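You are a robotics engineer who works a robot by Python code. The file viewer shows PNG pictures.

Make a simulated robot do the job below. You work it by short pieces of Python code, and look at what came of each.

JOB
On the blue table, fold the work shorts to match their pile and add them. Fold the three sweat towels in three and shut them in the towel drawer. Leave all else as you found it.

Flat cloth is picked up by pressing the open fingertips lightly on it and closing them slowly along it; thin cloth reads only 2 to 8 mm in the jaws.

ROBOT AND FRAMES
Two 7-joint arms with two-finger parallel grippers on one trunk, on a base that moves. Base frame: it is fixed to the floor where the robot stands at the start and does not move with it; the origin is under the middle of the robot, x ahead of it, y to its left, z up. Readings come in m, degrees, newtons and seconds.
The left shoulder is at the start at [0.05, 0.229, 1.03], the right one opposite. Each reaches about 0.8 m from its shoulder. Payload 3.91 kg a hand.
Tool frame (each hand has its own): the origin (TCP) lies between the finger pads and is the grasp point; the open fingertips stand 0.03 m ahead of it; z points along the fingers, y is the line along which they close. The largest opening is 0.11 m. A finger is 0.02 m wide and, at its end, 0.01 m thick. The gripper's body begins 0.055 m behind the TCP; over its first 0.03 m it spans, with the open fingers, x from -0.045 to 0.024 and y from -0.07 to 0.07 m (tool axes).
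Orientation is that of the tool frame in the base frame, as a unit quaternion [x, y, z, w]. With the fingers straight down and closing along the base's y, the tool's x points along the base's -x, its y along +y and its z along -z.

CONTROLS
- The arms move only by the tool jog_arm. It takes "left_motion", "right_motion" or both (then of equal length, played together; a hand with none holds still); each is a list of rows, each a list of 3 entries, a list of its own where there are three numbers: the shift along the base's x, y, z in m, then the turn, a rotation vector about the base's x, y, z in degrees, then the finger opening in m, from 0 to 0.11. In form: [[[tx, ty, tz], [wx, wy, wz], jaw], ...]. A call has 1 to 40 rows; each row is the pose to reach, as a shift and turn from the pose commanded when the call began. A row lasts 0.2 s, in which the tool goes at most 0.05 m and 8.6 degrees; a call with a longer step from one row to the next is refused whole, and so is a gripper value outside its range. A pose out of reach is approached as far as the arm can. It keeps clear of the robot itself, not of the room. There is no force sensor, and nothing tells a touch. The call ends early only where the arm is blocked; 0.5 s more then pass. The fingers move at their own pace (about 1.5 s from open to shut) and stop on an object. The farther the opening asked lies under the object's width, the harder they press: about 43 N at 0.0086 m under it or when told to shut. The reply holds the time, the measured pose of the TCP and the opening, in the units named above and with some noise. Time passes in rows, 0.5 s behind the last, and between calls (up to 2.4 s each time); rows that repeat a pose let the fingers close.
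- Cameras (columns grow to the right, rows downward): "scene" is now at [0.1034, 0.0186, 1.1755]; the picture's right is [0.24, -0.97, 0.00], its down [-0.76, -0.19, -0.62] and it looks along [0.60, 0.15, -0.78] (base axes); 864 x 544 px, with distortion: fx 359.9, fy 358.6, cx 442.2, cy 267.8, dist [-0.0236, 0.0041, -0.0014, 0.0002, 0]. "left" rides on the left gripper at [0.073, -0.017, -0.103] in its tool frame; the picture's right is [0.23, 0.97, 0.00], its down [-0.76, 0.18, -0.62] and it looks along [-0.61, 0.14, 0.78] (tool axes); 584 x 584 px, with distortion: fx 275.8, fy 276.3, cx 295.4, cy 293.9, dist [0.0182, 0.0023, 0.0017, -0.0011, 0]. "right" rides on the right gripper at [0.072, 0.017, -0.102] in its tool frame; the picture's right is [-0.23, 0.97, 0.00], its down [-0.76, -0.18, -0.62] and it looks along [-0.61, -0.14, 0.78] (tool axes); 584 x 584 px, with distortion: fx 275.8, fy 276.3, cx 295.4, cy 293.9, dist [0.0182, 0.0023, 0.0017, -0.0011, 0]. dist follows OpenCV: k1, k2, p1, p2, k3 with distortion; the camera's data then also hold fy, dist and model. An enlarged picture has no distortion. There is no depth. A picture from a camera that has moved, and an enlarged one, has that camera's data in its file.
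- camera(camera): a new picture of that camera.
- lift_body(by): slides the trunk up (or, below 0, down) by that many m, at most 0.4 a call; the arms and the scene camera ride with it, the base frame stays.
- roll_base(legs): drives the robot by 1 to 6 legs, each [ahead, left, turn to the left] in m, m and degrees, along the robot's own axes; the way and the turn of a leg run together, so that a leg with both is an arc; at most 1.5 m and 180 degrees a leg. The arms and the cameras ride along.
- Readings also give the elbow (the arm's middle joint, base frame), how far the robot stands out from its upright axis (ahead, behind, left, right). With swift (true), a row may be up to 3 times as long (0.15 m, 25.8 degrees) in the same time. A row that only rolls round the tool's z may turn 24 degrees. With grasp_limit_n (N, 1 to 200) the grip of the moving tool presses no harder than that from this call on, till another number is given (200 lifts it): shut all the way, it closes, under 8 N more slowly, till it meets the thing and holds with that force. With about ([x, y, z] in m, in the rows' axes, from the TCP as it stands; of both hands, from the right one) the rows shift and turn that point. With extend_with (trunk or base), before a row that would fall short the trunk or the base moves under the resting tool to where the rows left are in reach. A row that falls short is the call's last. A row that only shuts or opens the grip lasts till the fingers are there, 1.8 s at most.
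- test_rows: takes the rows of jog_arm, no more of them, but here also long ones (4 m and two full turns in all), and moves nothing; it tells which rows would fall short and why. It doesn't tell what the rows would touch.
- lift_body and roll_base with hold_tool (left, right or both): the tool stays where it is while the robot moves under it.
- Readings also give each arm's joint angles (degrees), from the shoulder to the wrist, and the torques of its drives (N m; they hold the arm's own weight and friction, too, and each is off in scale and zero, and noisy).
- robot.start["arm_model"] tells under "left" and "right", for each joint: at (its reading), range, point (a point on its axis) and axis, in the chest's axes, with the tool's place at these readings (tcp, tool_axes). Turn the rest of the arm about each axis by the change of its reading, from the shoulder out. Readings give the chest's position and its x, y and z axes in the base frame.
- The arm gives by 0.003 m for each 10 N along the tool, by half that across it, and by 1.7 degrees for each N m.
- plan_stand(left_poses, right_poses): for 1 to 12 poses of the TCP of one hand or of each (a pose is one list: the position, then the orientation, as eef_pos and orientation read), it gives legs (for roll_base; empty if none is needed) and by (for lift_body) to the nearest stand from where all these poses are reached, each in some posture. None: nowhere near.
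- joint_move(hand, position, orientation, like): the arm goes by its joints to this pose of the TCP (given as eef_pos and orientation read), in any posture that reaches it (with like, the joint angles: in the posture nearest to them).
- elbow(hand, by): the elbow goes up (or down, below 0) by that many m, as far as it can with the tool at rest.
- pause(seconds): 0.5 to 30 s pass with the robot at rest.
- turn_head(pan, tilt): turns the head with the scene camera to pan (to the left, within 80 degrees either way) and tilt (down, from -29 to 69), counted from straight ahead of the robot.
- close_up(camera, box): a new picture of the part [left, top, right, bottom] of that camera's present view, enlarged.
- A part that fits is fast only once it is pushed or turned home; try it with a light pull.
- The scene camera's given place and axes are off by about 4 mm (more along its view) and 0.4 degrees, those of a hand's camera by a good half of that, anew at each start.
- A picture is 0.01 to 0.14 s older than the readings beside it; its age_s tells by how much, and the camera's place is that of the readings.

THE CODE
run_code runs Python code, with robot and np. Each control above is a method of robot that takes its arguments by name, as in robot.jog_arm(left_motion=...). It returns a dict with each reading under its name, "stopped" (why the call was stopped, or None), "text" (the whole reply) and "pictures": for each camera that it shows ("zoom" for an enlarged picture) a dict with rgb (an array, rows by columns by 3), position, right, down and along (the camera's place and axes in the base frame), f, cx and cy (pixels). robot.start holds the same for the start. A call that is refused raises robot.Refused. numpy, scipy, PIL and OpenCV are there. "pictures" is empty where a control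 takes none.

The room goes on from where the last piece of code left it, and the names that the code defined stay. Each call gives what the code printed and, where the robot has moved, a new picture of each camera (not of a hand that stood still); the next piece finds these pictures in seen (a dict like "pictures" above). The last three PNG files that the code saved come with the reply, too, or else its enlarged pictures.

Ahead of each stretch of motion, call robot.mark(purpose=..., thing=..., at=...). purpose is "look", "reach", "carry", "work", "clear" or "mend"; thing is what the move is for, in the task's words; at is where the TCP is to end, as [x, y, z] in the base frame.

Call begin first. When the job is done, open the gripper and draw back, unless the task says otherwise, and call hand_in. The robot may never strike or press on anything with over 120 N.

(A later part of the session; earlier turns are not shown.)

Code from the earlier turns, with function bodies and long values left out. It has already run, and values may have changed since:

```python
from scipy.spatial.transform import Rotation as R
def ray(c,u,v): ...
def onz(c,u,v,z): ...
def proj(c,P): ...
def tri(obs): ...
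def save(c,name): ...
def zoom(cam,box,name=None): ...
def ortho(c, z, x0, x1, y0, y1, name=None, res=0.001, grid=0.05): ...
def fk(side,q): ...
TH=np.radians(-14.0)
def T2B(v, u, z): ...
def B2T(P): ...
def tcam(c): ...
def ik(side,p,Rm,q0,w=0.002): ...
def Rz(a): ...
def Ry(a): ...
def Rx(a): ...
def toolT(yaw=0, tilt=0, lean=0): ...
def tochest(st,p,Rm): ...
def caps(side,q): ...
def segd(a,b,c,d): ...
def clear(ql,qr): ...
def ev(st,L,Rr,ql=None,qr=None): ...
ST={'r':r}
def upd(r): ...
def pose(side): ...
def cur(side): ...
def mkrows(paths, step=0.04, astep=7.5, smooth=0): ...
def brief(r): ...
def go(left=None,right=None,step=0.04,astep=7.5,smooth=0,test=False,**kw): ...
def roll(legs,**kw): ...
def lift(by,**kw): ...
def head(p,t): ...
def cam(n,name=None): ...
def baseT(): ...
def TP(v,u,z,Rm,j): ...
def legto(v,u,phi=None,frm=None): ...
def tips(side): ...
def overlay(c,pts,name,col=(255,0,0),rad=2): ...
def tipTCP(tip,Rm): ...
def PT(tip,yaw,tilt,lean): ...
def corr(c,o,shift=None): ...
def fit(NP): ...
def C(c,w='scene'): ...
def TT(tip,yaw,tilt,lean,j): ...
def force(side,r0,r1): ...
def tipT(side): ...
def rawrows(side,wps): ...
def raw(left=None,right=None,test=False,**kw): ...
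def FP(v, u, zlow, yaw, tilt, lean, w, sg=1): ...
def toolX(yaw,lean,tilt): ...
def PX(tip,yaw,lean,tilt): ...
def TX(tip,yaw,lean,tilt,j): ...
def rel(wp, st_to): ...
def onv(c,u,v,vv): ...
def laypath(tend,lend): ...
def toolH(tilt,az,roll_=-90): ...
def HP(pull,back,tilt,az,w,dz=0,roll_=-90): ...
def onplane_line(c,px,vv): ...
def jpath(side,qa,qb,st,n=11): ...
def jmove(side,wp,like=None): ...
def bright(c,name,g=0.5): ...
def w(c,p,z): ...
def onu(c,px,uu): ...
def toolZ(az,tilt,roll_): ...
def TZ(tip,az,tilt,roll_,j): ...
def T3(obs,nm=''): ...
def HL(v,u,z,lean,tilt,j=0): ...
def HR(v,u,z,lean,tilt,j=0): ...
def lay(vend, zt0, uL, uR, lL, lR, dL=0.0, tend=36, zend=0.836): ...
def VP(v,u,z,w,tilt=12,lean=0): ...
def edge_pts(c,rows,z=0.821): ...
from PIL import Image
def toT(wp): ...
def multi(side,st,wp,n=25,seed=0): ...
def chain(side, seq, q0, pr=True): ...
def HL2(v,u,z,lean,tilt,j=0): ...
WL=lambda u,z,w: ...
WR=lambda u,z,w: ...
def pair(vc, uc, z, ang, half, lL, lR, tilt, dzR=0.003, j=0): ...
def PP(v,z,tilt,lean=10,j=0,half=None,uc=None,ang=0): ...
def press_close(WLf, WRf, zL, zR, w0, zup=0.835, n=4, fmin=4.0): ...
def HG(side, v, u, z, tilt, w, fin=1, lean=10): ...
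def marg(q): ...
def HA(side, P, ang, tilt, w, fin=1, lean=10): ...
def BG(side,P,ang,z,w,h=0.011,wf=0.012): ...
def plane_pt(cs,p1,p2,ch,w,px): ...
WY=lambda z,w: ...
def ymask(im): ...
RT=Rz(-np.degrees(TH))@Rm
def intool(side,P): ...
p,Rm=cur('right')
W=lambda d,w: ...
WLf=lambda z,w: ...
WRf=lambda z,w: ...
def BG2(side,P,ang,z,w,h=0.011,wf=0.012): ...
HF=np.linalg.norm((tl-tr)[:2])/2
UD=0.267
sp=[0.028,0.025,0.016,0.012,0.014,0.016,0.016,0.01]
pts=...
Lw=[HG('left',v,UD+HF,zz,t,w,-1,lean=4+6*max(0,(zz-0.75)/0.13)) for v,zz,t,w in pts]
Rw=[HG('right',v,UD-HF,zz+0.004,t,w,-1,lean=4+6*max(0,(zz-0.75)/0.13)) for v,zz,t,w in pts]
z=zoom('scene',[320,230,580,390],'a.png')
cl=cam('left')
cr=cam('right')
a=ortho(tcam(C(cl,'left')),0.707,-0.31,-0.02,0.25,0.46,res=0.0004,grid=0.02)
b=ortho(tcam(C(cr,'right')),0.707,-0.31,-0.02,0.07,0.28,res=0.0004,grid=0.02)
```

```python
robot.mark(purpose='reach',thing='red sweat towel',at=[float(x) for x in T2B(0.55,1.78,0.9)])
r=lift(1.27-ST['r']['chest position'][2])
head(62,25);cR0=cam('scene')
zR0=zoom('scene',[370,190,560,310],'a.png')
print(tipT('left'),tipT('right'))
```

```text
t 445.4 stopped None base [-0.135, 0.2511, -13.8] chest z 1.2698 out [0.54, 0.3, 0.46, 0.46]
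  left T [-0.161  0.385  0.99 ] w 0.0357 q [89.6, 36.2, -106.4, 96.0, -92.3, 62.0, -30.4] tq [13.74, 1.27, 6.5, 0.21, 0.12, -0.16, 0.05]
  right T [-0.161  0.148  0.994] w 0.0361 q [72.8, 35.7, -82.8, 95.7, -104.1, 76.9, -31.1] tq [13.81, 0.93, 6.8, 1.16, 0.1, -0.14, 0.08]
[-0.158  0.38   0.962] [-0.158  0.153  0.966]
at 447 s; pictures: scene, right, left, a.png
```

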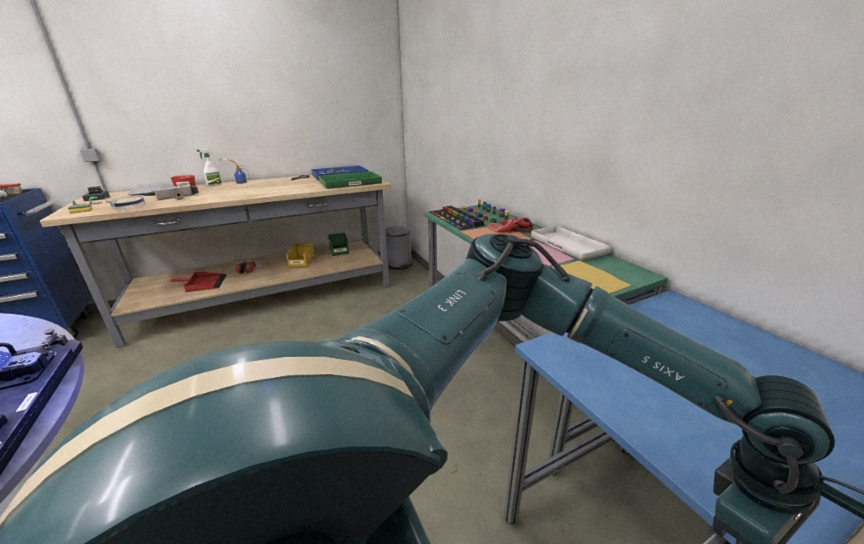

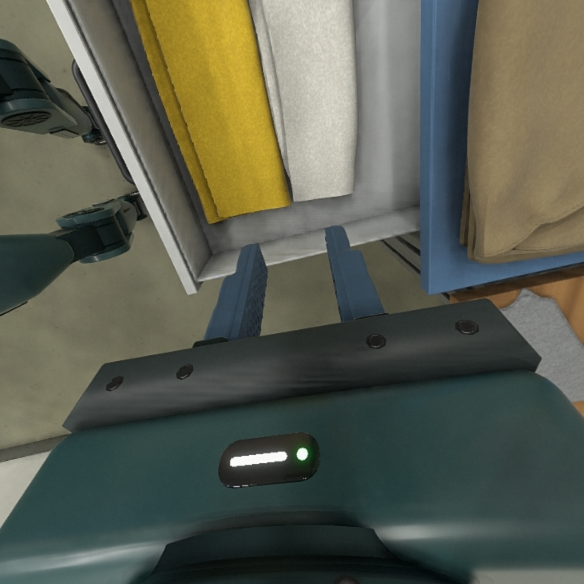

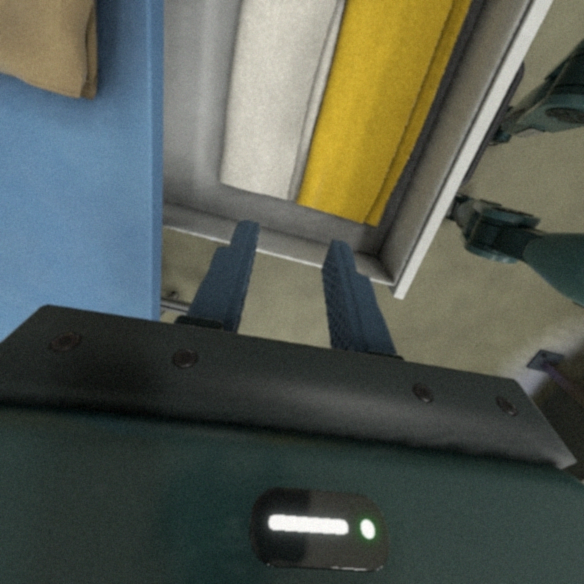

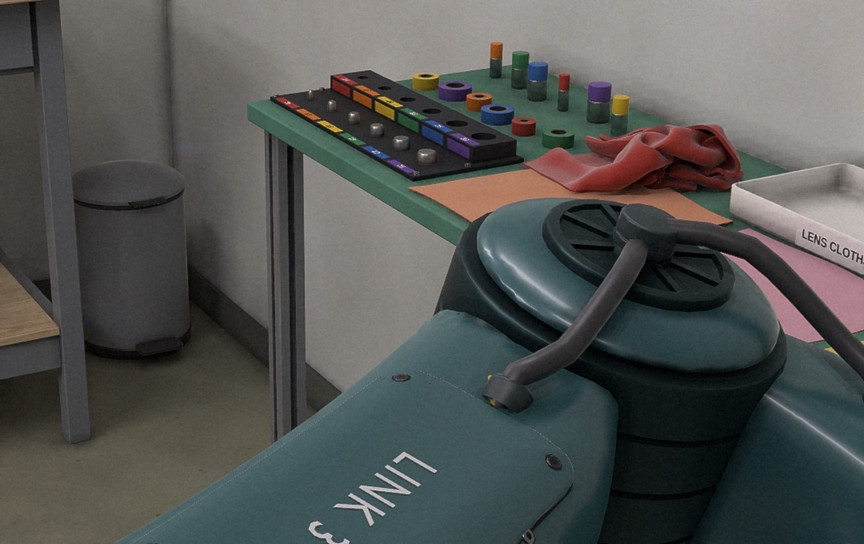

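```python
b1=(-0.63,0.72,0)
r=roll([legto(*b1),legto(-0.07,1.76,0,frm=b1)])
print(baseT(),tipT('left'),tipT('right'))
head(0,42);c=cam('scene')
```

```text
t 460.4 stopped None base [0.8, 1.5423, -14.7] chest z 1.2696 out [0.54, 0.3, 0.46, 0.46]
  left T [0.434 1.854 0.991] w 0.0357 q [89.7, 36.2, -106.4, 96.1, -92.2, 62.0, -30.4] tq [13.77, 0.35, 6.06, -0.09, 0.06, -0.28, 0.0]
  right T [0.43  1.618 0.995] w 0.0361 q [72.8, 35.6, -82.8, 95.7, -104.0, 77.0, -31.1] tq [12.97, 0.69, 6.47, 0.8, -0.03, -0.2, 0.02]
[-0.057  1.74  -0.7  ] [0.437 1.849 0.961] [0.433 1.623 0.966]
at 462 s; pictures: scene, right, left
```

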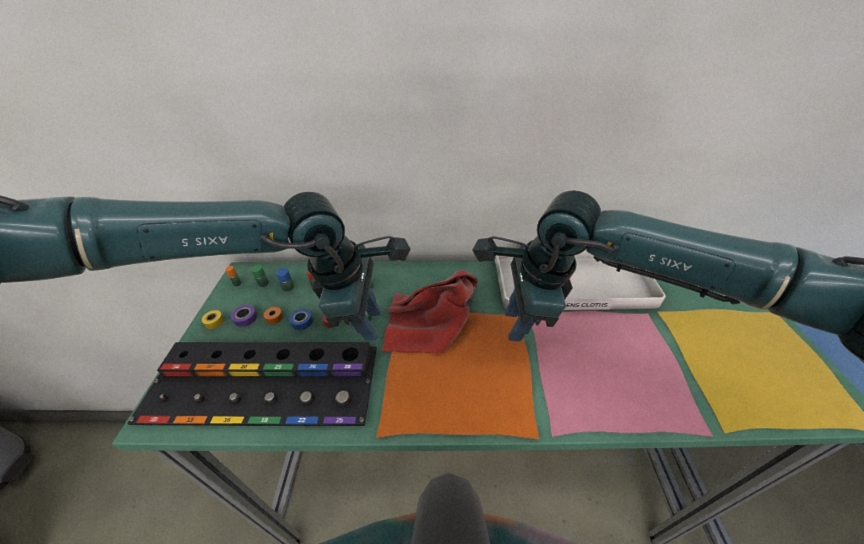

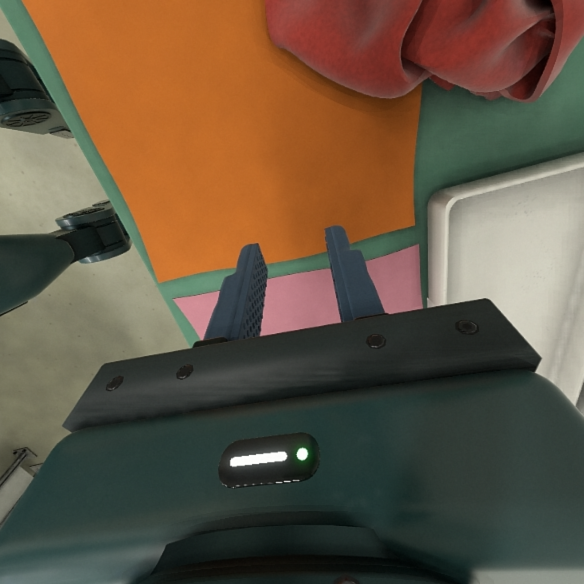

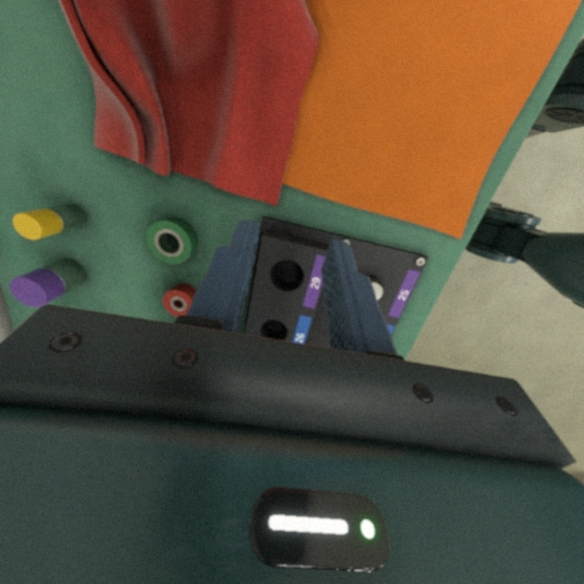

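```python
cRb=cam('scene')
zR1=zoom('scene',[355,255,515,365],'a.png');zRl=zoom('left',[70,20,350,300],'b.png')
```

```text
at 462 s; pictures: a.png, b.png
```

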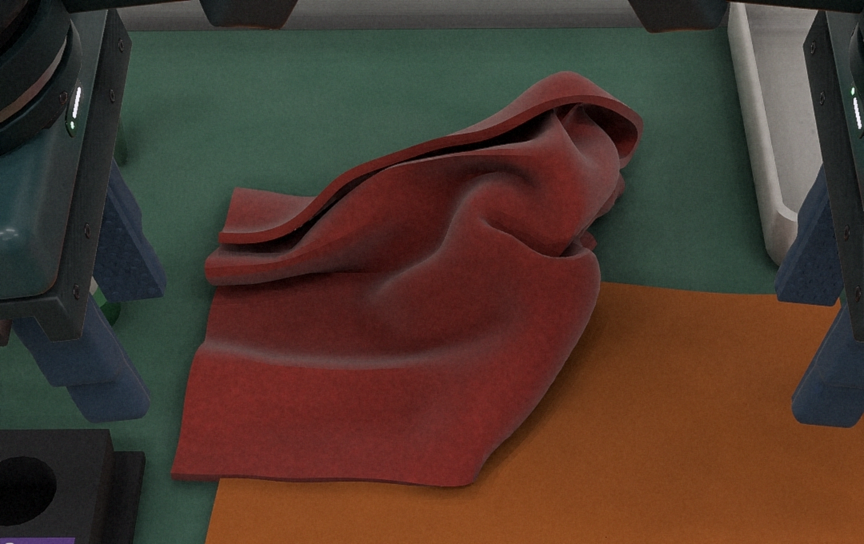

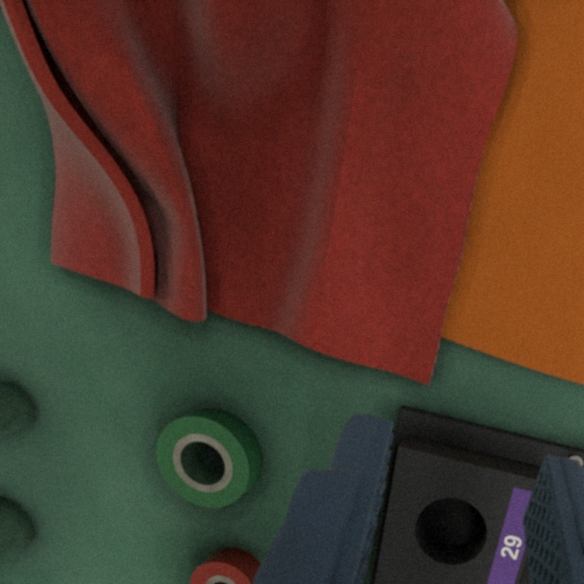

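```python
E=[]
for nm,ps,pl in(('near corner',(173,474),(430,383)),('ridge',(200,345),(290,340)),('pleat tip',(205,266),(205,320)),('far fold',(235,188),(52,263)),('top corner',(220,238),(147,297))):
    E.append(T3([(zR1,'scene',ps),(zRl,'left',pl)],nm))
T3([(zR1,'scene',(220,479)),(zRl,'left',(443,340))],'orange edge')
T3([(zR1,'scene',(470,485)),(zRl,'left',(518,40))],'front fold')
T3([(zR1,'scene',(145,452)),(zRl,'left',(400,407))],'plate corner')
T3([(zR1,'scene',(109,430)),(zRl,'left',(400,442))],'block corner')
ortho(tcam(C(zRl,'left')),0.853,0.42,0.70,1.74,1.98,'a.png',res=0.0004,grid=0.02)
zl2=zoom('left',[80,90,200,210],'b.png');zs2=zoom('scene',[385,280,435,315],'c.png')
```

```text
near corner [0.457 1.846 0.863] [0.002 0.002]
ridge [0.509 1.84  0.875] [0.002 0.002]
pleat tip [0.53  1.837 0.898] [0.001 0.001]
far fold [0.596 1.834 0.874] [0.001 0.001]
top corner [0.554 1.835 0.887] [0.001 0.001]
orange edge [0.456 1.829 0.862] [0.002 0.002]
front fold [0.45  1.737 0.86 ] [0.004 0.004]
plate corner [0.467 1.858 0.864] [0.002 0.002]
block corner [0.463 1.867 0.883] [0. 0.]
at 462 s; pictures: a.png, b.png, c.png
```

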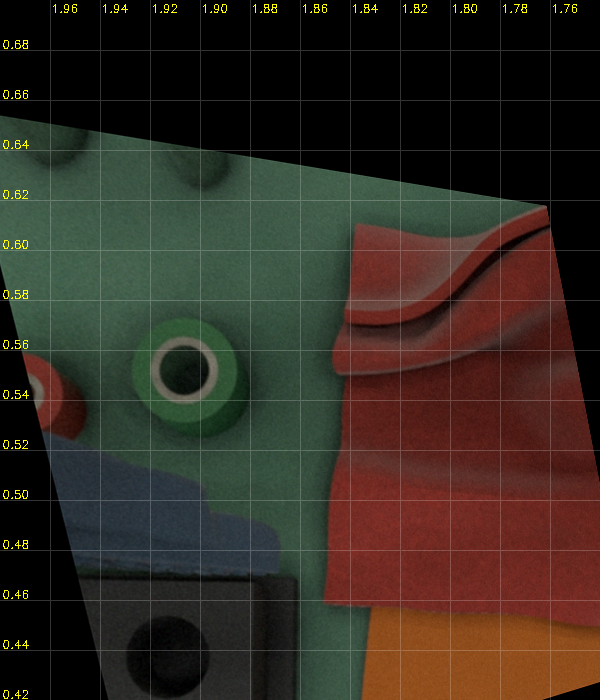

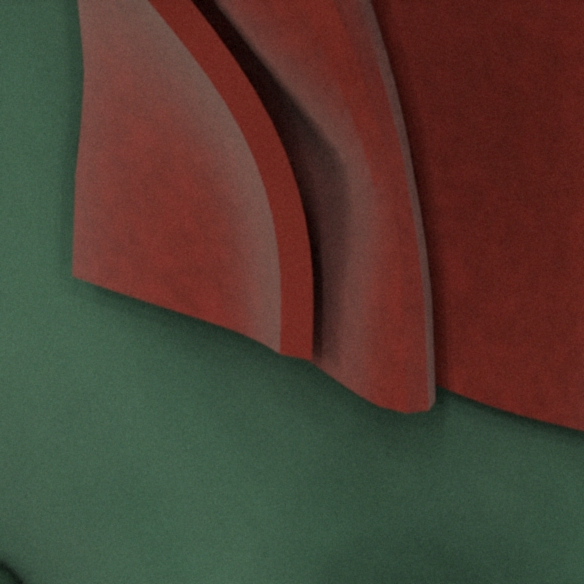

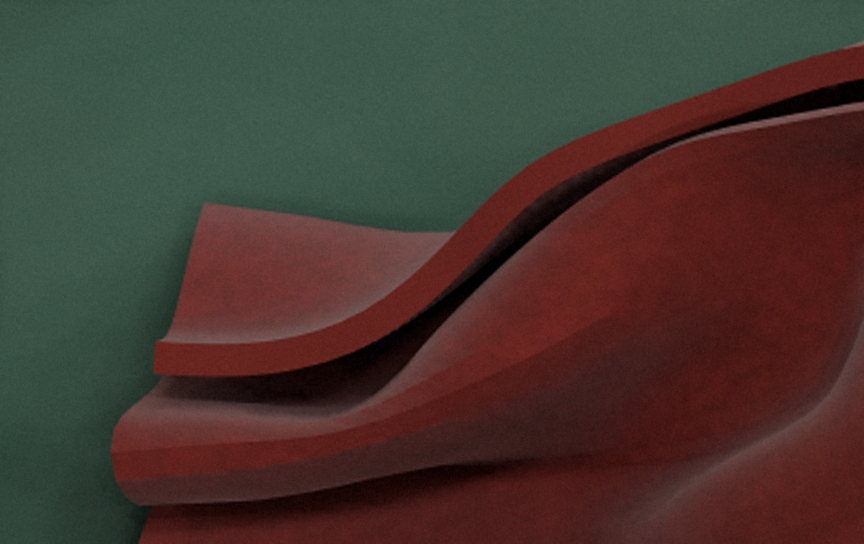

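```python
WRd=lambda z,w:VP(0.4705,1.809+max(w,0.004)/2,z,w,10,0)
wp=[HA('left',[0.455,1.835,0.945],45,8,0.032,0,lean=3),WRd(0.895,0.032)]
st=tuple(baseT())+(ST['r']['chest position'][2],)
a=chain('left',[(st,w) for w in wp],ST['r']['left_joint angles']);print(clear(a[-1],ST['r']['right_joint angles']),np.degrees(R.from_matrix(wp[0][1]@wp[1][1].T).magnitude()))
t=go(left=wp,step=0.025,astep=8,test=True)
if 'every row' in t['text']:
    r0=go(left=wp,step=0.025,astep=8,smooth=1)
    cl=cam('left');ortho(tcam(C(cl,'left')),0.863,0.42,0.56,1.76,1.92,'a.png',res=0.00025,grid=0.02)
```

```text
left [  89.   24. -109.   88.  -99.   71.   23.] e 0.0 0.0 margin 38 elbow [ 0.34  0.34 -0.01]
left [  81.   22. -106.   82. -106.   65.   67.] e 0.0 0.0 margin 41 elbow [ 0.34  0.33 -0.05]
0.07220530945163656 45.69556620221002
every row is in reach
t 464.9 stopped None base [0.7999, 1.5421, -14.7] chest z 1.2694 out [0.6, 0.3, 0.4, 0.46]
  left T [0.465 1.825 0.925] w 0.0319 q [81.6, 23.0, -107.0, 82.5, -105.2, 64.6, 66.7] tq [14.49, 0.82, 5.43, 0.56, -0.21, -0.19, 0.04]
  right T [0.43  1.617 0.995] w 0.0361 q [72.9, 35.6, -82.8, 95.7, -104.0, 77.0, -31.1] tq [12.94, 0.53, 6.51, 0.69, 0.06, -0.3, -0.05]
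at 465 s; pictures: scene, left, a.png
```

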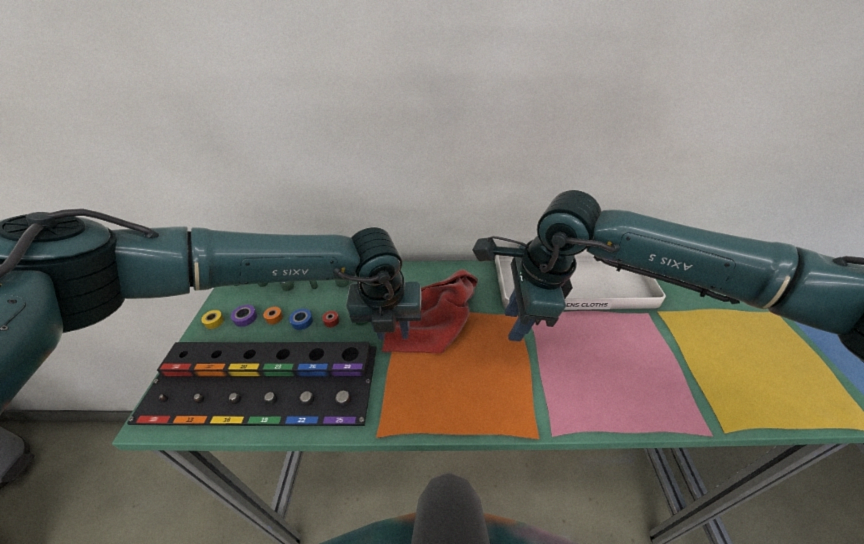

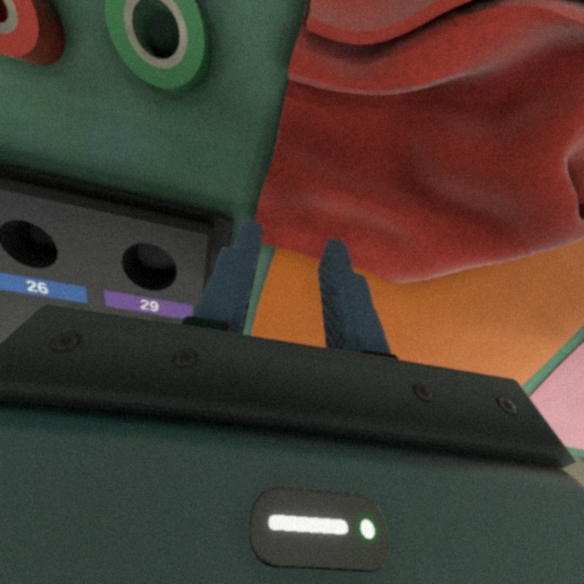

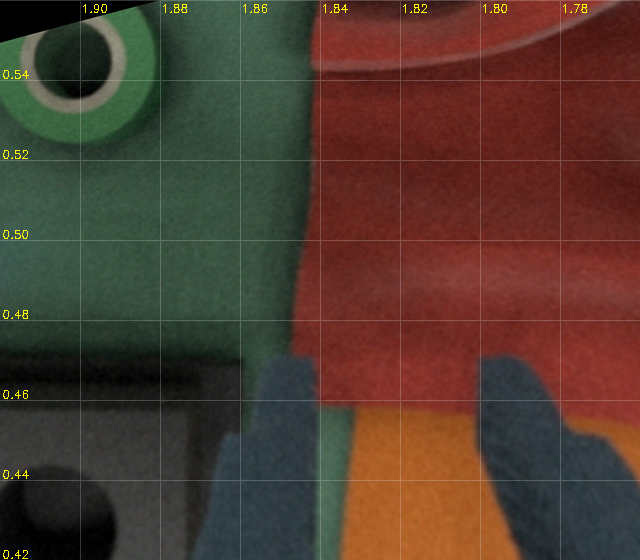

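```python
WRd=lambda z,w:VP(0.4715,1.810+max(w,0.004)/2,z,w,10,0)
r1=raw(left=[WRd(z,0.032) for z in(0.883,0.873,0.866,0.861)])
f=force('left',r0,r1);print(f,tipT('left'));zc=0.861
if f[2]<4:
    zc=0.857;r1=raw(left=[WRd(zc,0.032)]);f=force('left',r0,r1);print(f,tipT('left'))
if 4<=f[2]<20:
    r=raw(left=[WRd(zc,w) for w in(0.026,0.019,0.012,0.006,0,0)])
```

```text
t 466.1 stopped None base [0.7999, 1.5421, -14.7] chest z 1.2695 out [0.6, 0.3, 0.39, 0.46]
  left T [0.466 1.826 0.892] w 0.0319 q [78.0, 21.4, -108.0, 78.4, -107.2, 61.5, 65.6] tq [12.8, -0.03, 4.72, -0.12, -0.15, -0.22, 0.07]
  right T [0.43  1.617 0.996] w 0.0361 q [72.9, 35.6, -82.8, 95.7, -104.0, 77.0, -31.1] tq [13.02, 0.56, 6.46, 0.35, -0.02, -0.31, -0.04]
[-0.7  0.4  3.8] [0.471 1.826 0.862]
t 466.5 stopped None base [0.7998, 1.5422, -14.7] chest z 1.2694 out [0.6, 0.3, 0.39, 0.46]
  left T [0.466 1.826 0.891] w 0.0319 q [77.9, 21.3, -107.9, 78.2, -107.2, 61.4, 65.6] tq [10.89, -0.68, 3.8, -0.02, -0.03, -0.48, -0.01]
  right T [0.429 1.617 0.996] w 0.0361 q [72.9, 35.6, -82.8, 95.7, -104.0, 77.0, -31.1] tq [12.75, 0.33, 6.41, 0.56, 0.0, -0.3, -0.05]
[-1.4  1.8  8.5] [0.471 1.826 0.862]
t 467.9 stopped None base [0.7999, 1.5421, -14.7] chest z 1.2692 out [0.6, 0.3, 0.38, 0.46]
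  left T [0.467 1.813 0.891] w 0.0 q [77.7, 19.0, -107.6, 76.5, -106.9, 62.4, 66.0] tq [10.1, -1.52, 3.54, 0.33, 0.2, -0.52, 0.1]
  right T [0.43  1.617 0.996] w 0.0361 q [72.9, 35.6, -82.8, 95.7, -104.0, 77.0, -31.1] tq [13.43, 0.78, 6.65, 0.64, 0.0, -0.26, -0.02]
at 468 s; pictures: scene, left
```

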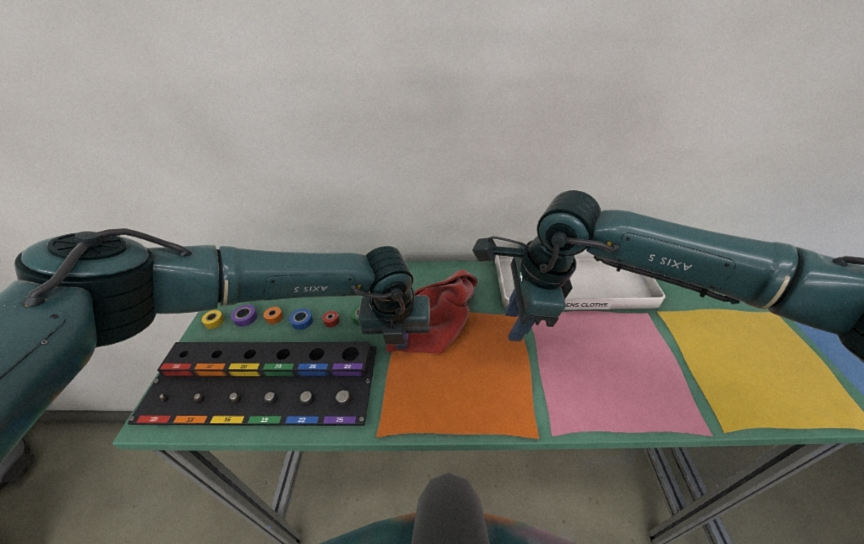

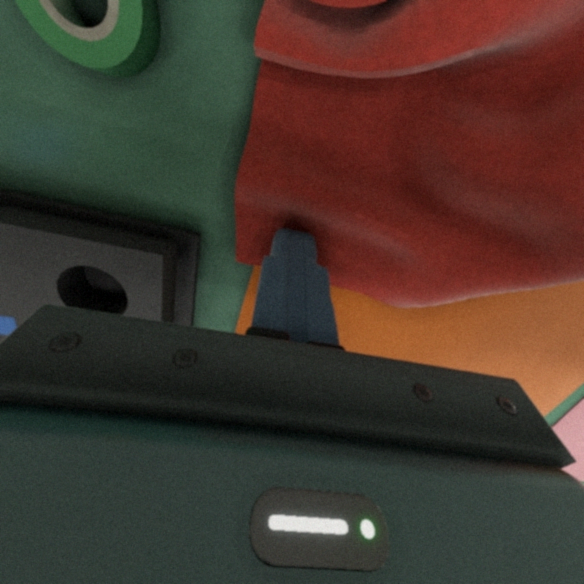

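```python
robot.mark(purpose='mend',thing='red sweat towel: pinch the corner anew',at=[float(x) for x in T2B(0.474,1.823,0.89)])
r0=raw(left=[VP(0.472,1.813,0.872,0.0,8,0),VP(0.473,1.818,0.883,0.016,5,0),VP(0.474,1.823,0.886,0.038,3,0)])
cl=cam('left');ortho(tcam(C(cl,'left')),0.863,0.42,0.56,1.76,1.92,'a.png',res=0.00025,grid=0.02)
z=zoom('scene',[360,315,460,375],'b.png')
```

```text
t 468.9 stopped None base [0.7999, 1.5421, -14.7] chest z 1.2696 out [0.62, 0.3, 0.38, 0.46]
  left T [0.472 1.823 0.917] w 0.038 q [79.5, 19.5, -104.3, 72.8, -97.4, 68.4, 57.3] tq [15.25, 0.67, 5.7, 0.33, 0.06, -0.01, 0.02]
  right T [0.43  1.617 0.996] w 0.0361 q [72.9, 35.6, -82.8, 95.7, -104.0, 77.1, -31.1] tq [12.91, 0.74, 6.57, 0.48, -0.02, -0.27, -0.01]
at 469 s; pictures: scene, left, a.png, b.png
```

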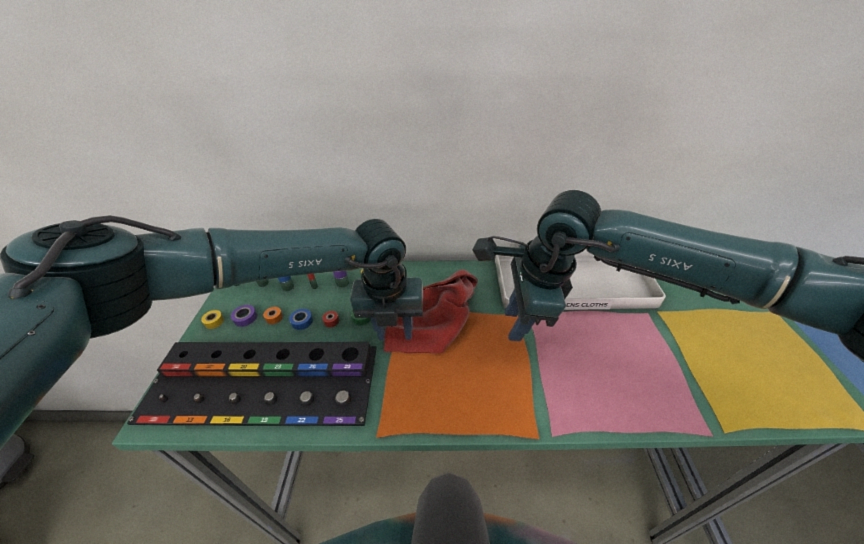

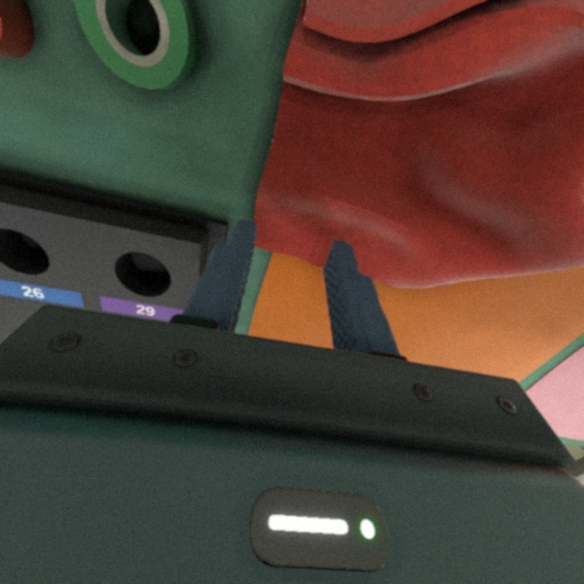

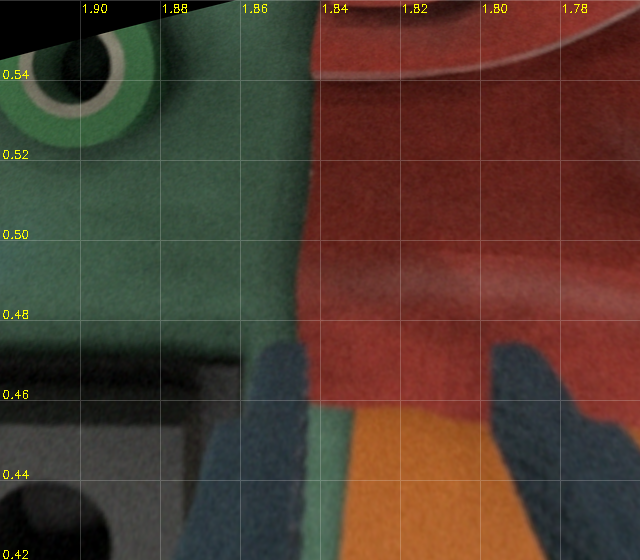

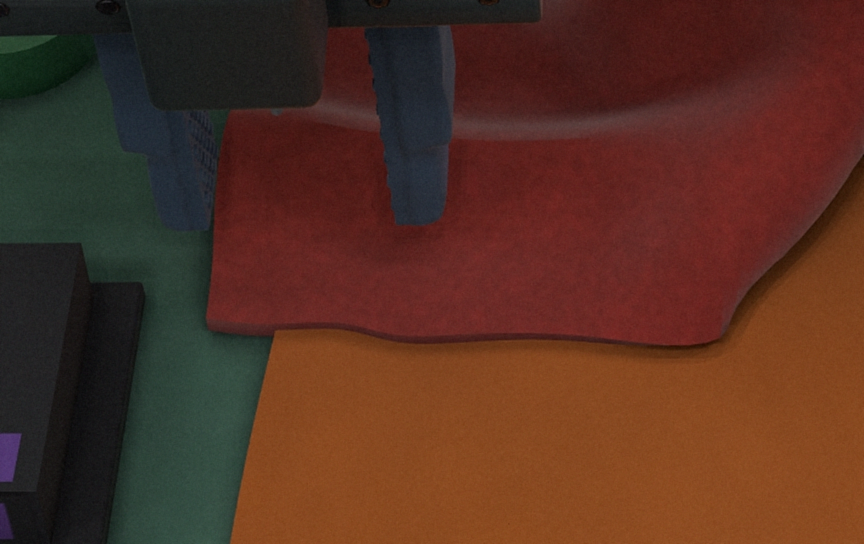

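```python
WRd=lambda z,w:VP(0.479,1.809+max(w,0.004)/2,z,w,3,-4)
r1=raw(left=[WRd(z,0.038) for z in(0.877,0.868,0.861,0.8555)])
f=force('left',r0,r1);print(f,tipT('left'))
if 4<=f[2]<20:
    r=raw(left=[WRd(0.8555,w) for w in(0.034,0.029,0.024,0.019,0.014,0.009,0.004,0,0)])
```

```text
t 470.0 stopped None base [0.7998, 1.5422, -14.7] chest z 1.2698 out [0.63, 0.3, 0.39, 0.46]
  left T [0.477 1.83  0.89 ] w 0.0382 q [75.6, 20.6, -103.2, 69.3, -96.7, 63.4, 52.7] tq [11.2, -0.43, 3.57, -0.33, -0.14, -0.73, 0.0]
  right T [0.43  1.617 0.996] w 0.0361 q [72.9, 35.6, -82.8, 95.7, -104.0, 77.0, -31.1] tq [12.63, 0.3, 6.57, 0.52, -0.03, -0.32, 0.0]
[-3.5  2.8 11.6] [0.479 1.828 0.86 ]
t 476.7 stopped None base [0.7999, 1.5421, -14.7] chest z 1.2696 out [0.63, 0.3, 0.38, 0.46]
  left T [0.478 1.818 0.89 ] w 0.0065 q [75.5, 18.5, -103.1, 67.9, -96.9, 63.9, 53.5] tq [10.76, -4.18, 4.49, 2.06, 0.71, -1.59, 0.11]
  right T [0.429 1.617 0.996] w 0.0361 q [72.9, 35.6, -82.8, 95.7, -104.0, 77.0, -31.1] tq [12.91, 0.28, 6.49, 0.5, -0.01, -0.3, -0.03]
at 477 s; pictures: scene, left
```

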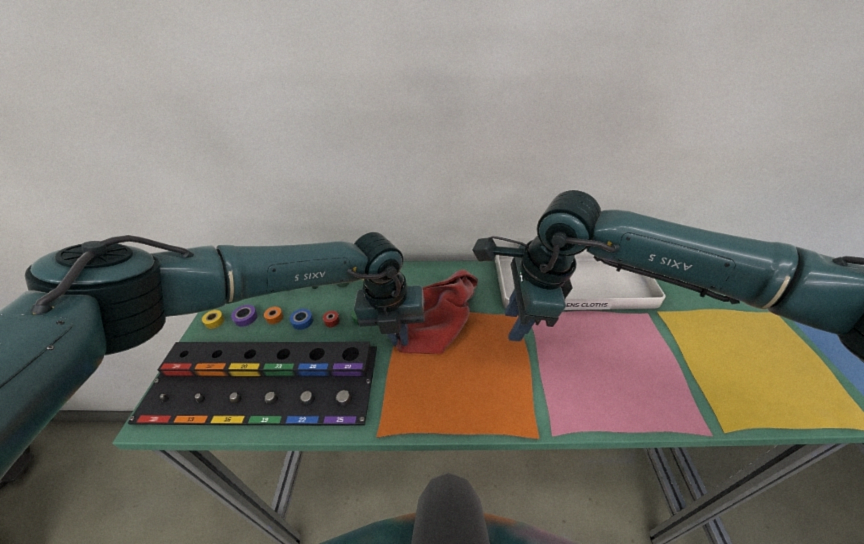

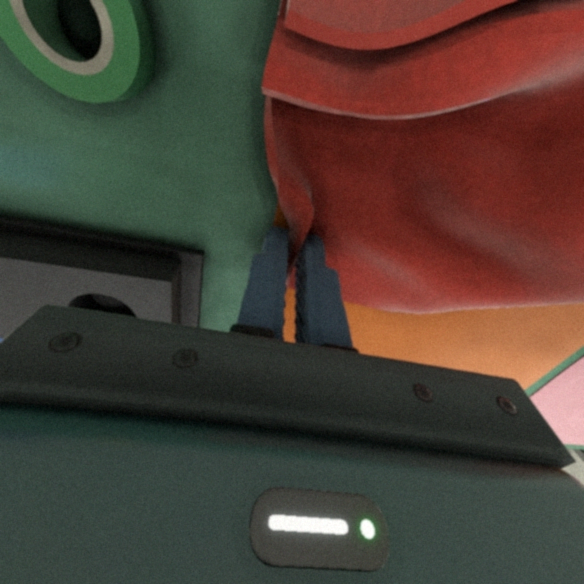

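```python
robot.mark(purpose='carry',thing='red sweat towel to the blue table',at=[float(x) for x in T2B(0.2,0.85,1.36)])
wp=[VP(0.479,1.811,0.88,0,3,-4),HA('left',[0.50,1.79,0.97],80,3,0,0,lean=8),HA('left',[0.525,1.78,1.10],62,12,0,0),HA('left',[0.52,1.785,1.23],45,22,0,0),HA('left',[0.48,1.80,1.35],30,30,0,0)]
t=go(left=wp,step=[0.012,0.025,0.03,0.03,0.03],smooth=1,test=True)
if 'every row' in t['text']:
    r=go(left=wp,step=[0.012,0.025,0.03,0.03,0.03],smooth=1)
```

```text
every row is in reach
t 481.0 stopped None base [0.7999, 1.5421, -14.7] chest z 1.2688 out [0.55, 0.3, 0.36, 0.46]
  left T [0.464 1.797 1.376] w 0.0042 q [125.7, 17.4, -90.0, 79.2, -88.7, 97.6, -1.7] tq [12.4, 1.07, 4.88, -3.03, -0.55, -0.17, -0.06]
  right T [0.43  1.617 0.995] w 0.0361 q [72.9, 35.6, -82.7, 95.8, -103.9, 77.1, -31.1] tq [12.94, 0.54, 6.42, 0.54, -0.03, -0.28, -0.01]
at 481 s; pictures: scene, left
```

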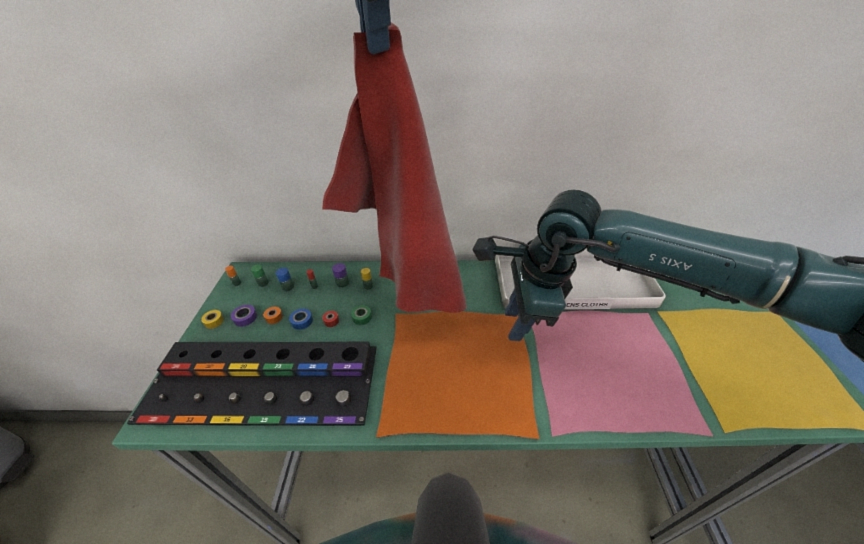

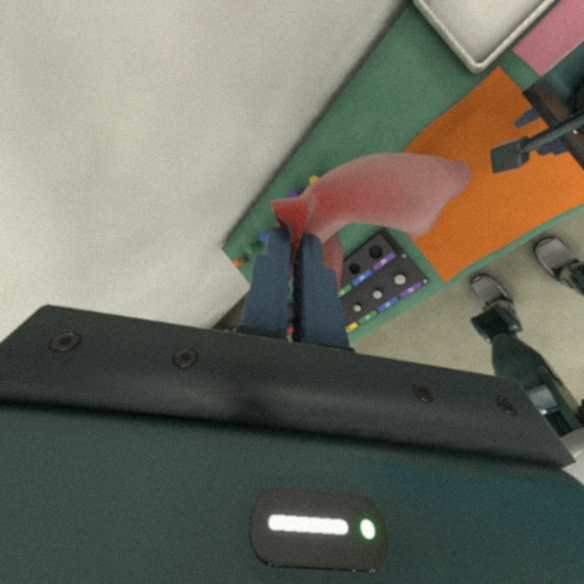

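```python
b1=(-0.35,1.35,0)
r=roll([legto(*b1),legto(-0.325,0.78,0,frm=b1)])
print(baseT(),tipT('left'),tipT('right'))
```

```text
t 492.5 stopped None base [0.3003, 0.6716, -14.9] chest z 1.2687 out [0.55, 0.3, 0.36, 0.46]
  left T [0.193 0.836 1.375] w 0.0042 q [125.6, 17.5, -90.0, 79.2, -88.7, 97.5, -1.9] tq [12.9, 1.92, 5.03, -2.9, -0.49, -0.23, -0.08]
  right T [0.159 0.655 0.995] w 0.0361 q [72.9, 35.6, -82.7, 95.8, -104.0, 77.1, -31.1] tq [13.19, 0.29, 6.4, 0.72, 0.01, -0.26, 0.0]
[-0.331  0.775 -0.9  ] [0.208 0.839 1.35 ] [0.162 0.66  0.966]
at 493 s; pictures: scene, right, left
```

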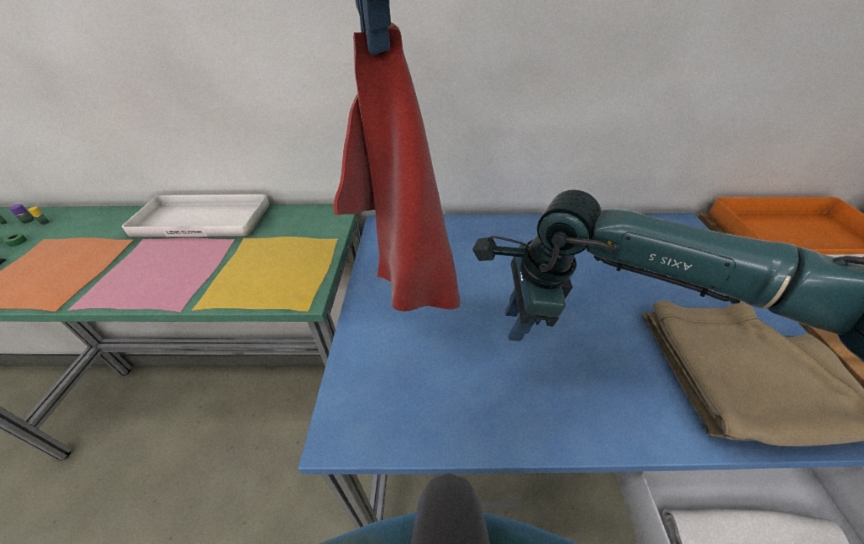

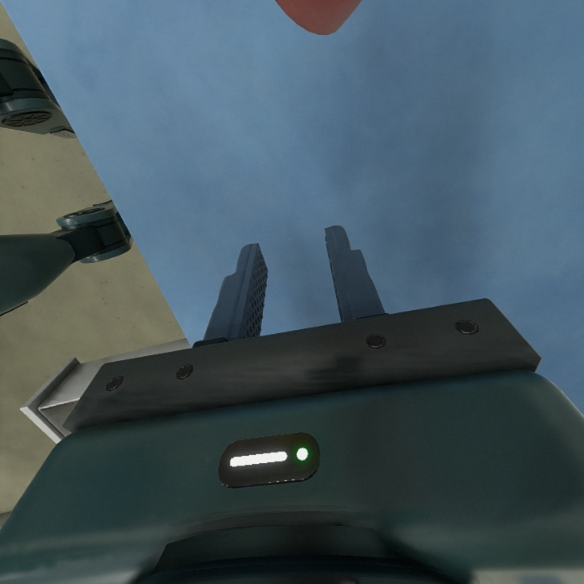

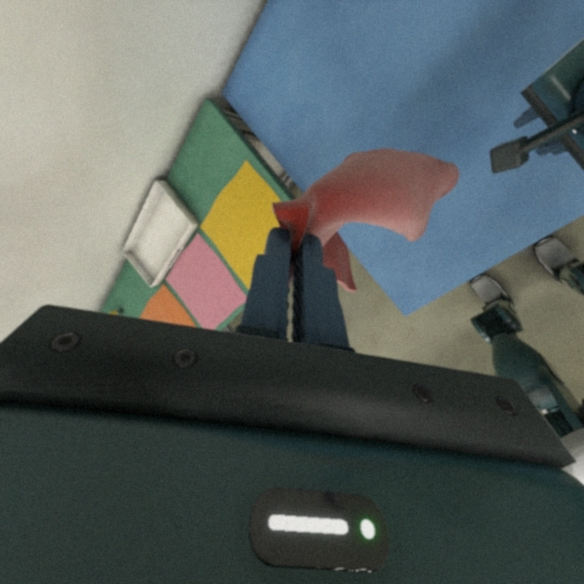

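```python
za=zoom('scene',[290,10,480,130],'a.png');zb=zoom('scene',[290,130,530,320],'b.png');zc=zoom('left',[250,120,470,340],'c.png')
```

```text
at 494 s; pictures: a.png, b.png, c.png
```

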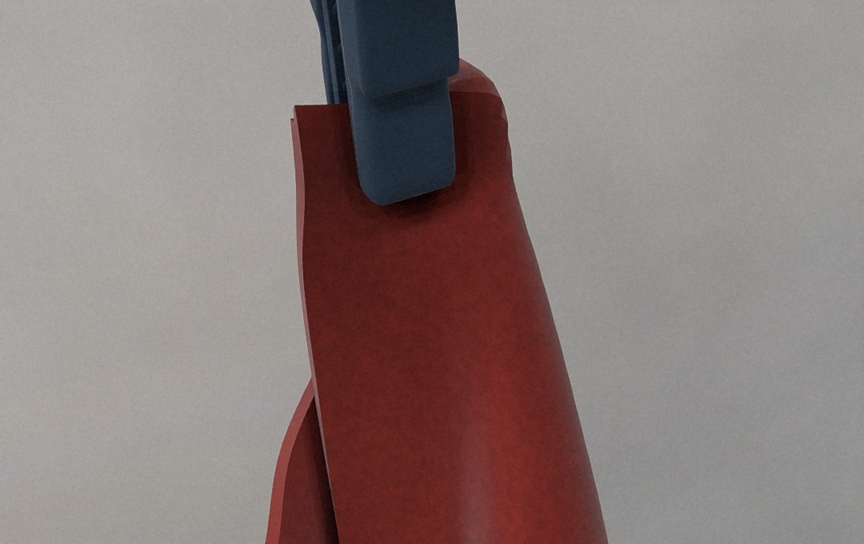

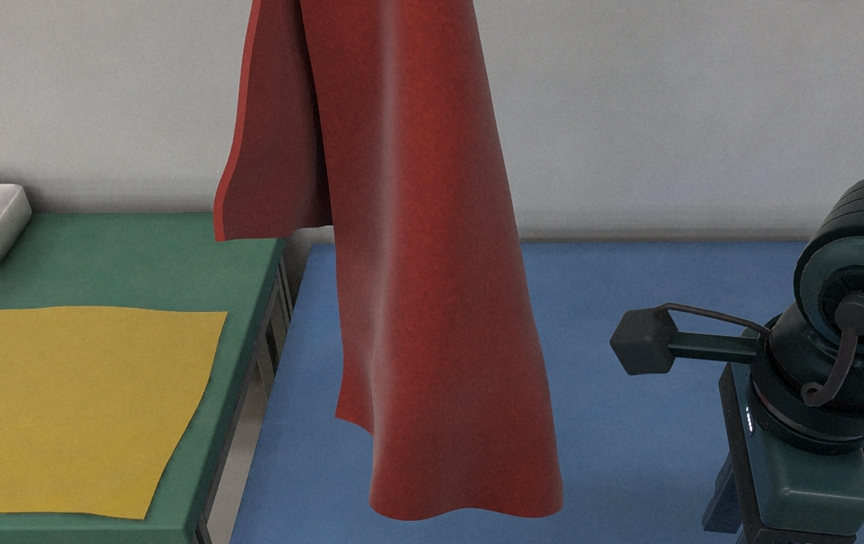

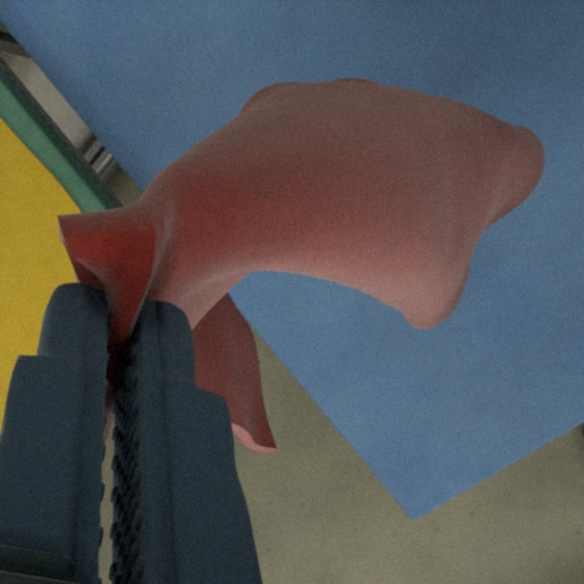

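```python
Pc=T3([(zb,'scene',(218,241)),(zc,'left',(274,449))],'corner')
Pe=T3([(zb,'scene',(300,232)),(zc,'left',(255,335))],'bottom edge')
Pa=T3([(zb,'scene',(235,150)),(zc,'left',(232,430))],'edge above')
g=tipT('left');print(g,Pc-g)
p,Rm=pose('left');RT=Rz(-np.degrees(TH))@Rm;print(RT.round(2),ST['r']["left joints allow a turn about the tool's z of"])
st=tuple(baseT())+(ST['r']['chest position'][2],)
def LZ(tip,yaw,tilt,lean):
    # fingers' direction from tilt/lean as in HL, hand turned by yaw about its own axis (0: HL)
    Rm=toolX(90+yaw,-lean,tilt);return TP(*tipTCP(tip,Rm),Rm,0)
for tip,yaw,tl,ln in(([0.2,0.86,1.32],-60,15,15),([0.2,0.86,1.32],-120,10,20),([0.2,0.86,1.32],-150,10,20),([0.18,0.86,1.30],-140,10,25)):
    chain('left',[(st,LZ(tip,yaw,tl,ln))],ST['r']['left_joint angles']+np.array([0,0,0,0,0,0,yaw-50]))
```

```text
corner [0.158 0.903 1.181] [0.001 0.001]
bottom edge [0.202 0.881 1.158] [0.004 0.004]
edge above [0.177 0.894 1.214] [0.002 0.002]
[0.208 0.839 1.35 ] [-0.05   0.064 -0.169]
Traceback (most recent call last):
  File "code193", line 5, in <module>
    p,Rm=pose('left');RT=Rz(-np.degrees(TH))@Rm;print(RT.round(2),ST['r']["left joints allow a turn about the tool's z of"])
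                                                                  ~~~~~~~^^^^^^^^^^^^^^^^^^^^^^^^^^^^^^^^^^^^^^^^^^^^^^^^^^
KeyError: "left joints allow a turn about the tool's z of"
at 494 s; pictures: none, as the robot has not moved
```

```python
p,Rm=pose('left');RT=Rz(-np.degrees(TH))@Rm;print(RT.round(2))
st=tuple(baseT())+(ST['r']['chest position'][2],)
def LZ(tip,yaw,tilt,lean):
    Rm=toolX(90+yaw,-lean,tilt);return TP(*tipTCP(tip,Rm),Rm,0)
for tip,yaw,tl,ln in(([0.2,0.86,1.33],-60,15,15),([0.2,0.86,1.33],-120,10,20),([0.2,0.86,1.33],-150,10,20),([0.18,0.86,1.31],-165,10,20),([0.18,0.86,1.31],-150,0,30),([0.18,0.86,1.31],-150,-10,30)):
    chain('left',[(st,LZ(tip,yaw,tl,ln))],np.array(ST['r']['left_joint angles'])+np.array([0,0,0,0,0,0,max(yaw-30,-165)]))
```

```text
[[ 0.42 -0.75  0.51]
 [-0.89 -0.44  0.1 ]
 [ 0.15 -0.5  -0.85]]
left [117.  28. -81.  76. -74.  95. -98.] e 0.0 0.0 margin 20 elbow [0.3  0.36 0.13]
left [ 115.   28.  -79.   71.  -69.   96. -160.] e 0.0 0.0 margin 12 elbow [0.31 0.36 0.12]
left [  98.   24.  -51.   81.  -90.  109. -171.] e 0.024 10.1 margin 1 elbow [0.33 0.34 0.05]
left [  95.   26.  -50.   94.  -90.  109. -171.] e 0.04 17.1 margin 1 elbow [0.33 0.35 0.04]
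left [  87.   22.  -36.   80.  -88.  114. -171.] e 0.017 6.9 margin 1 elbow [0.34 0.33 0.  ]
left [  91.   22.  -42.   71.  -79.  114. -171.] e 0.016 6.2 margin 1 elbow [0.34 0.33 0.02]
at 494 s; pictures: none, as the robot has not moved
```

```python
wp=[LZ([0.21,0.84,1.345],-10,32,5),LZ([0.22,0.84,1.335],-50,42,5),LZ([0.24,0.84,1.32],-90,55,5)]
a=chain('left',[(st,w) for w in wp],ST['r']['left_joint angles'])
print((Rz(-np.degrees(TH))@wp[-1][1]).round(2))
for tip,yaw,tl,ln in(([0.24,0.80,1.32],-90,55,-15),([0.22,0.80,1.32],-90,50,-25),([0.08,0.80,1.31],-160,5,15),([0.05,0.78,1.30],-165,0,15)):
    chain('left',[(st,LZ(tip,yaw,tl,ln))],a[-1])
go(left=wp,test=True);
```

```text
left [122.  25. -86.  85. -88.  90. -39.] e 0.0 0.0 margin 25 elbow [0.29 0.34 0.16]
left [122.  28. -89.  95. -97.  83. -73.] e 0.0 0.0 margin 32 elbow [0.29 0.36 0.15]
left [ 124.   31.  -97.  104. -112.   73. -103.] e 0.0 0.0 margin 40 elbow [0.28 0.37 0.15]
[[-0.57  0.07  0.82]
 [ 0.    1.   -0.09]
 [-0.82 -0.05 -0.57]]
left [ 126.    9. -102.   89. -110.   91.  -95.] e 0.0 0.0 margin 24 elbow [0.3  0.26 0.18]
left [ 127.    2. -103.   82. -104.  101.  -97.] e 0.0 0.0 margin 14 elbow [0.3  0.22 0.19]
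left [ 107.   23.  -63.   93.  -72.  106. -171.] e 0.0 0.0 margin 1 elbow [0.33 0.33 0.09]
left [ 108.   22.  -67.   95.  -66.  102. -171.] e 0.0 0.0 margin 1 elbow [0.33 0.33 0.1 ]
every row is in reach
at 494 s; pictures: scene
```

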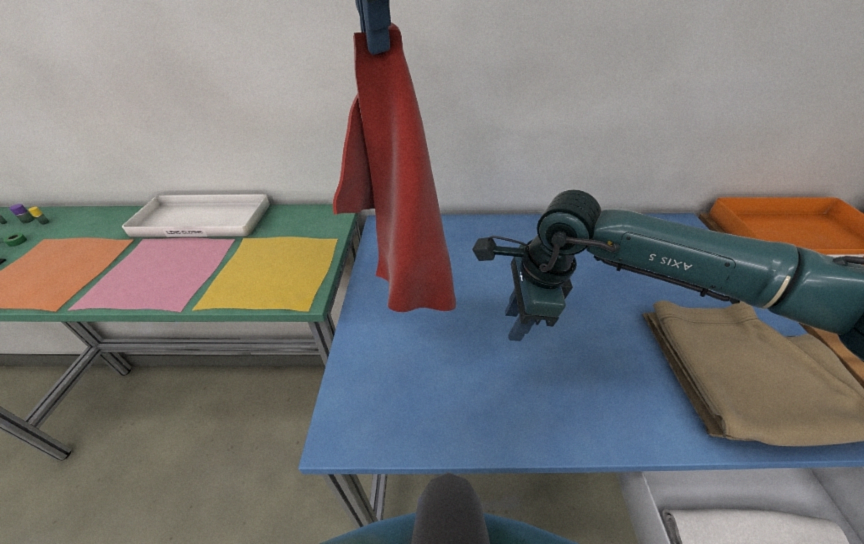

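```python
robot.mark(purpose='work',thing='red sweat towel: turn its second corner to the right hand',at=[float(x) for x in wp[-1][0]])
r=go(left=wp,step=0.02,astep=6.5)
za=zoom('scene',[290,10,530,330],'a.png')
```

```text
t 498.6 stopped None base [0.3004, 0.6718, -14.9] chest z 1.2687 out [0.57, 0.3, 0.43, 0.46]
  left T [0.215 0.843 1.337] w 0.0042 q [122.2, 30.8, -95.7, 103.8, -112.3, 74.2, -103.5] tq [12.23, 0.69, 5.81, -2.63, -0.78, -0.37, -0.11]
  right T [0.159 0.656 0.995] w 0.0361 q [72.9, 35.6, -82.7, 95.8, -104.0, 77.1, -31.1] tq [13.3, 0.44, 6.6, 0.29, 0.0, -0.27, 0.0]
at 499 s; pictures: scene, left, a.png
```

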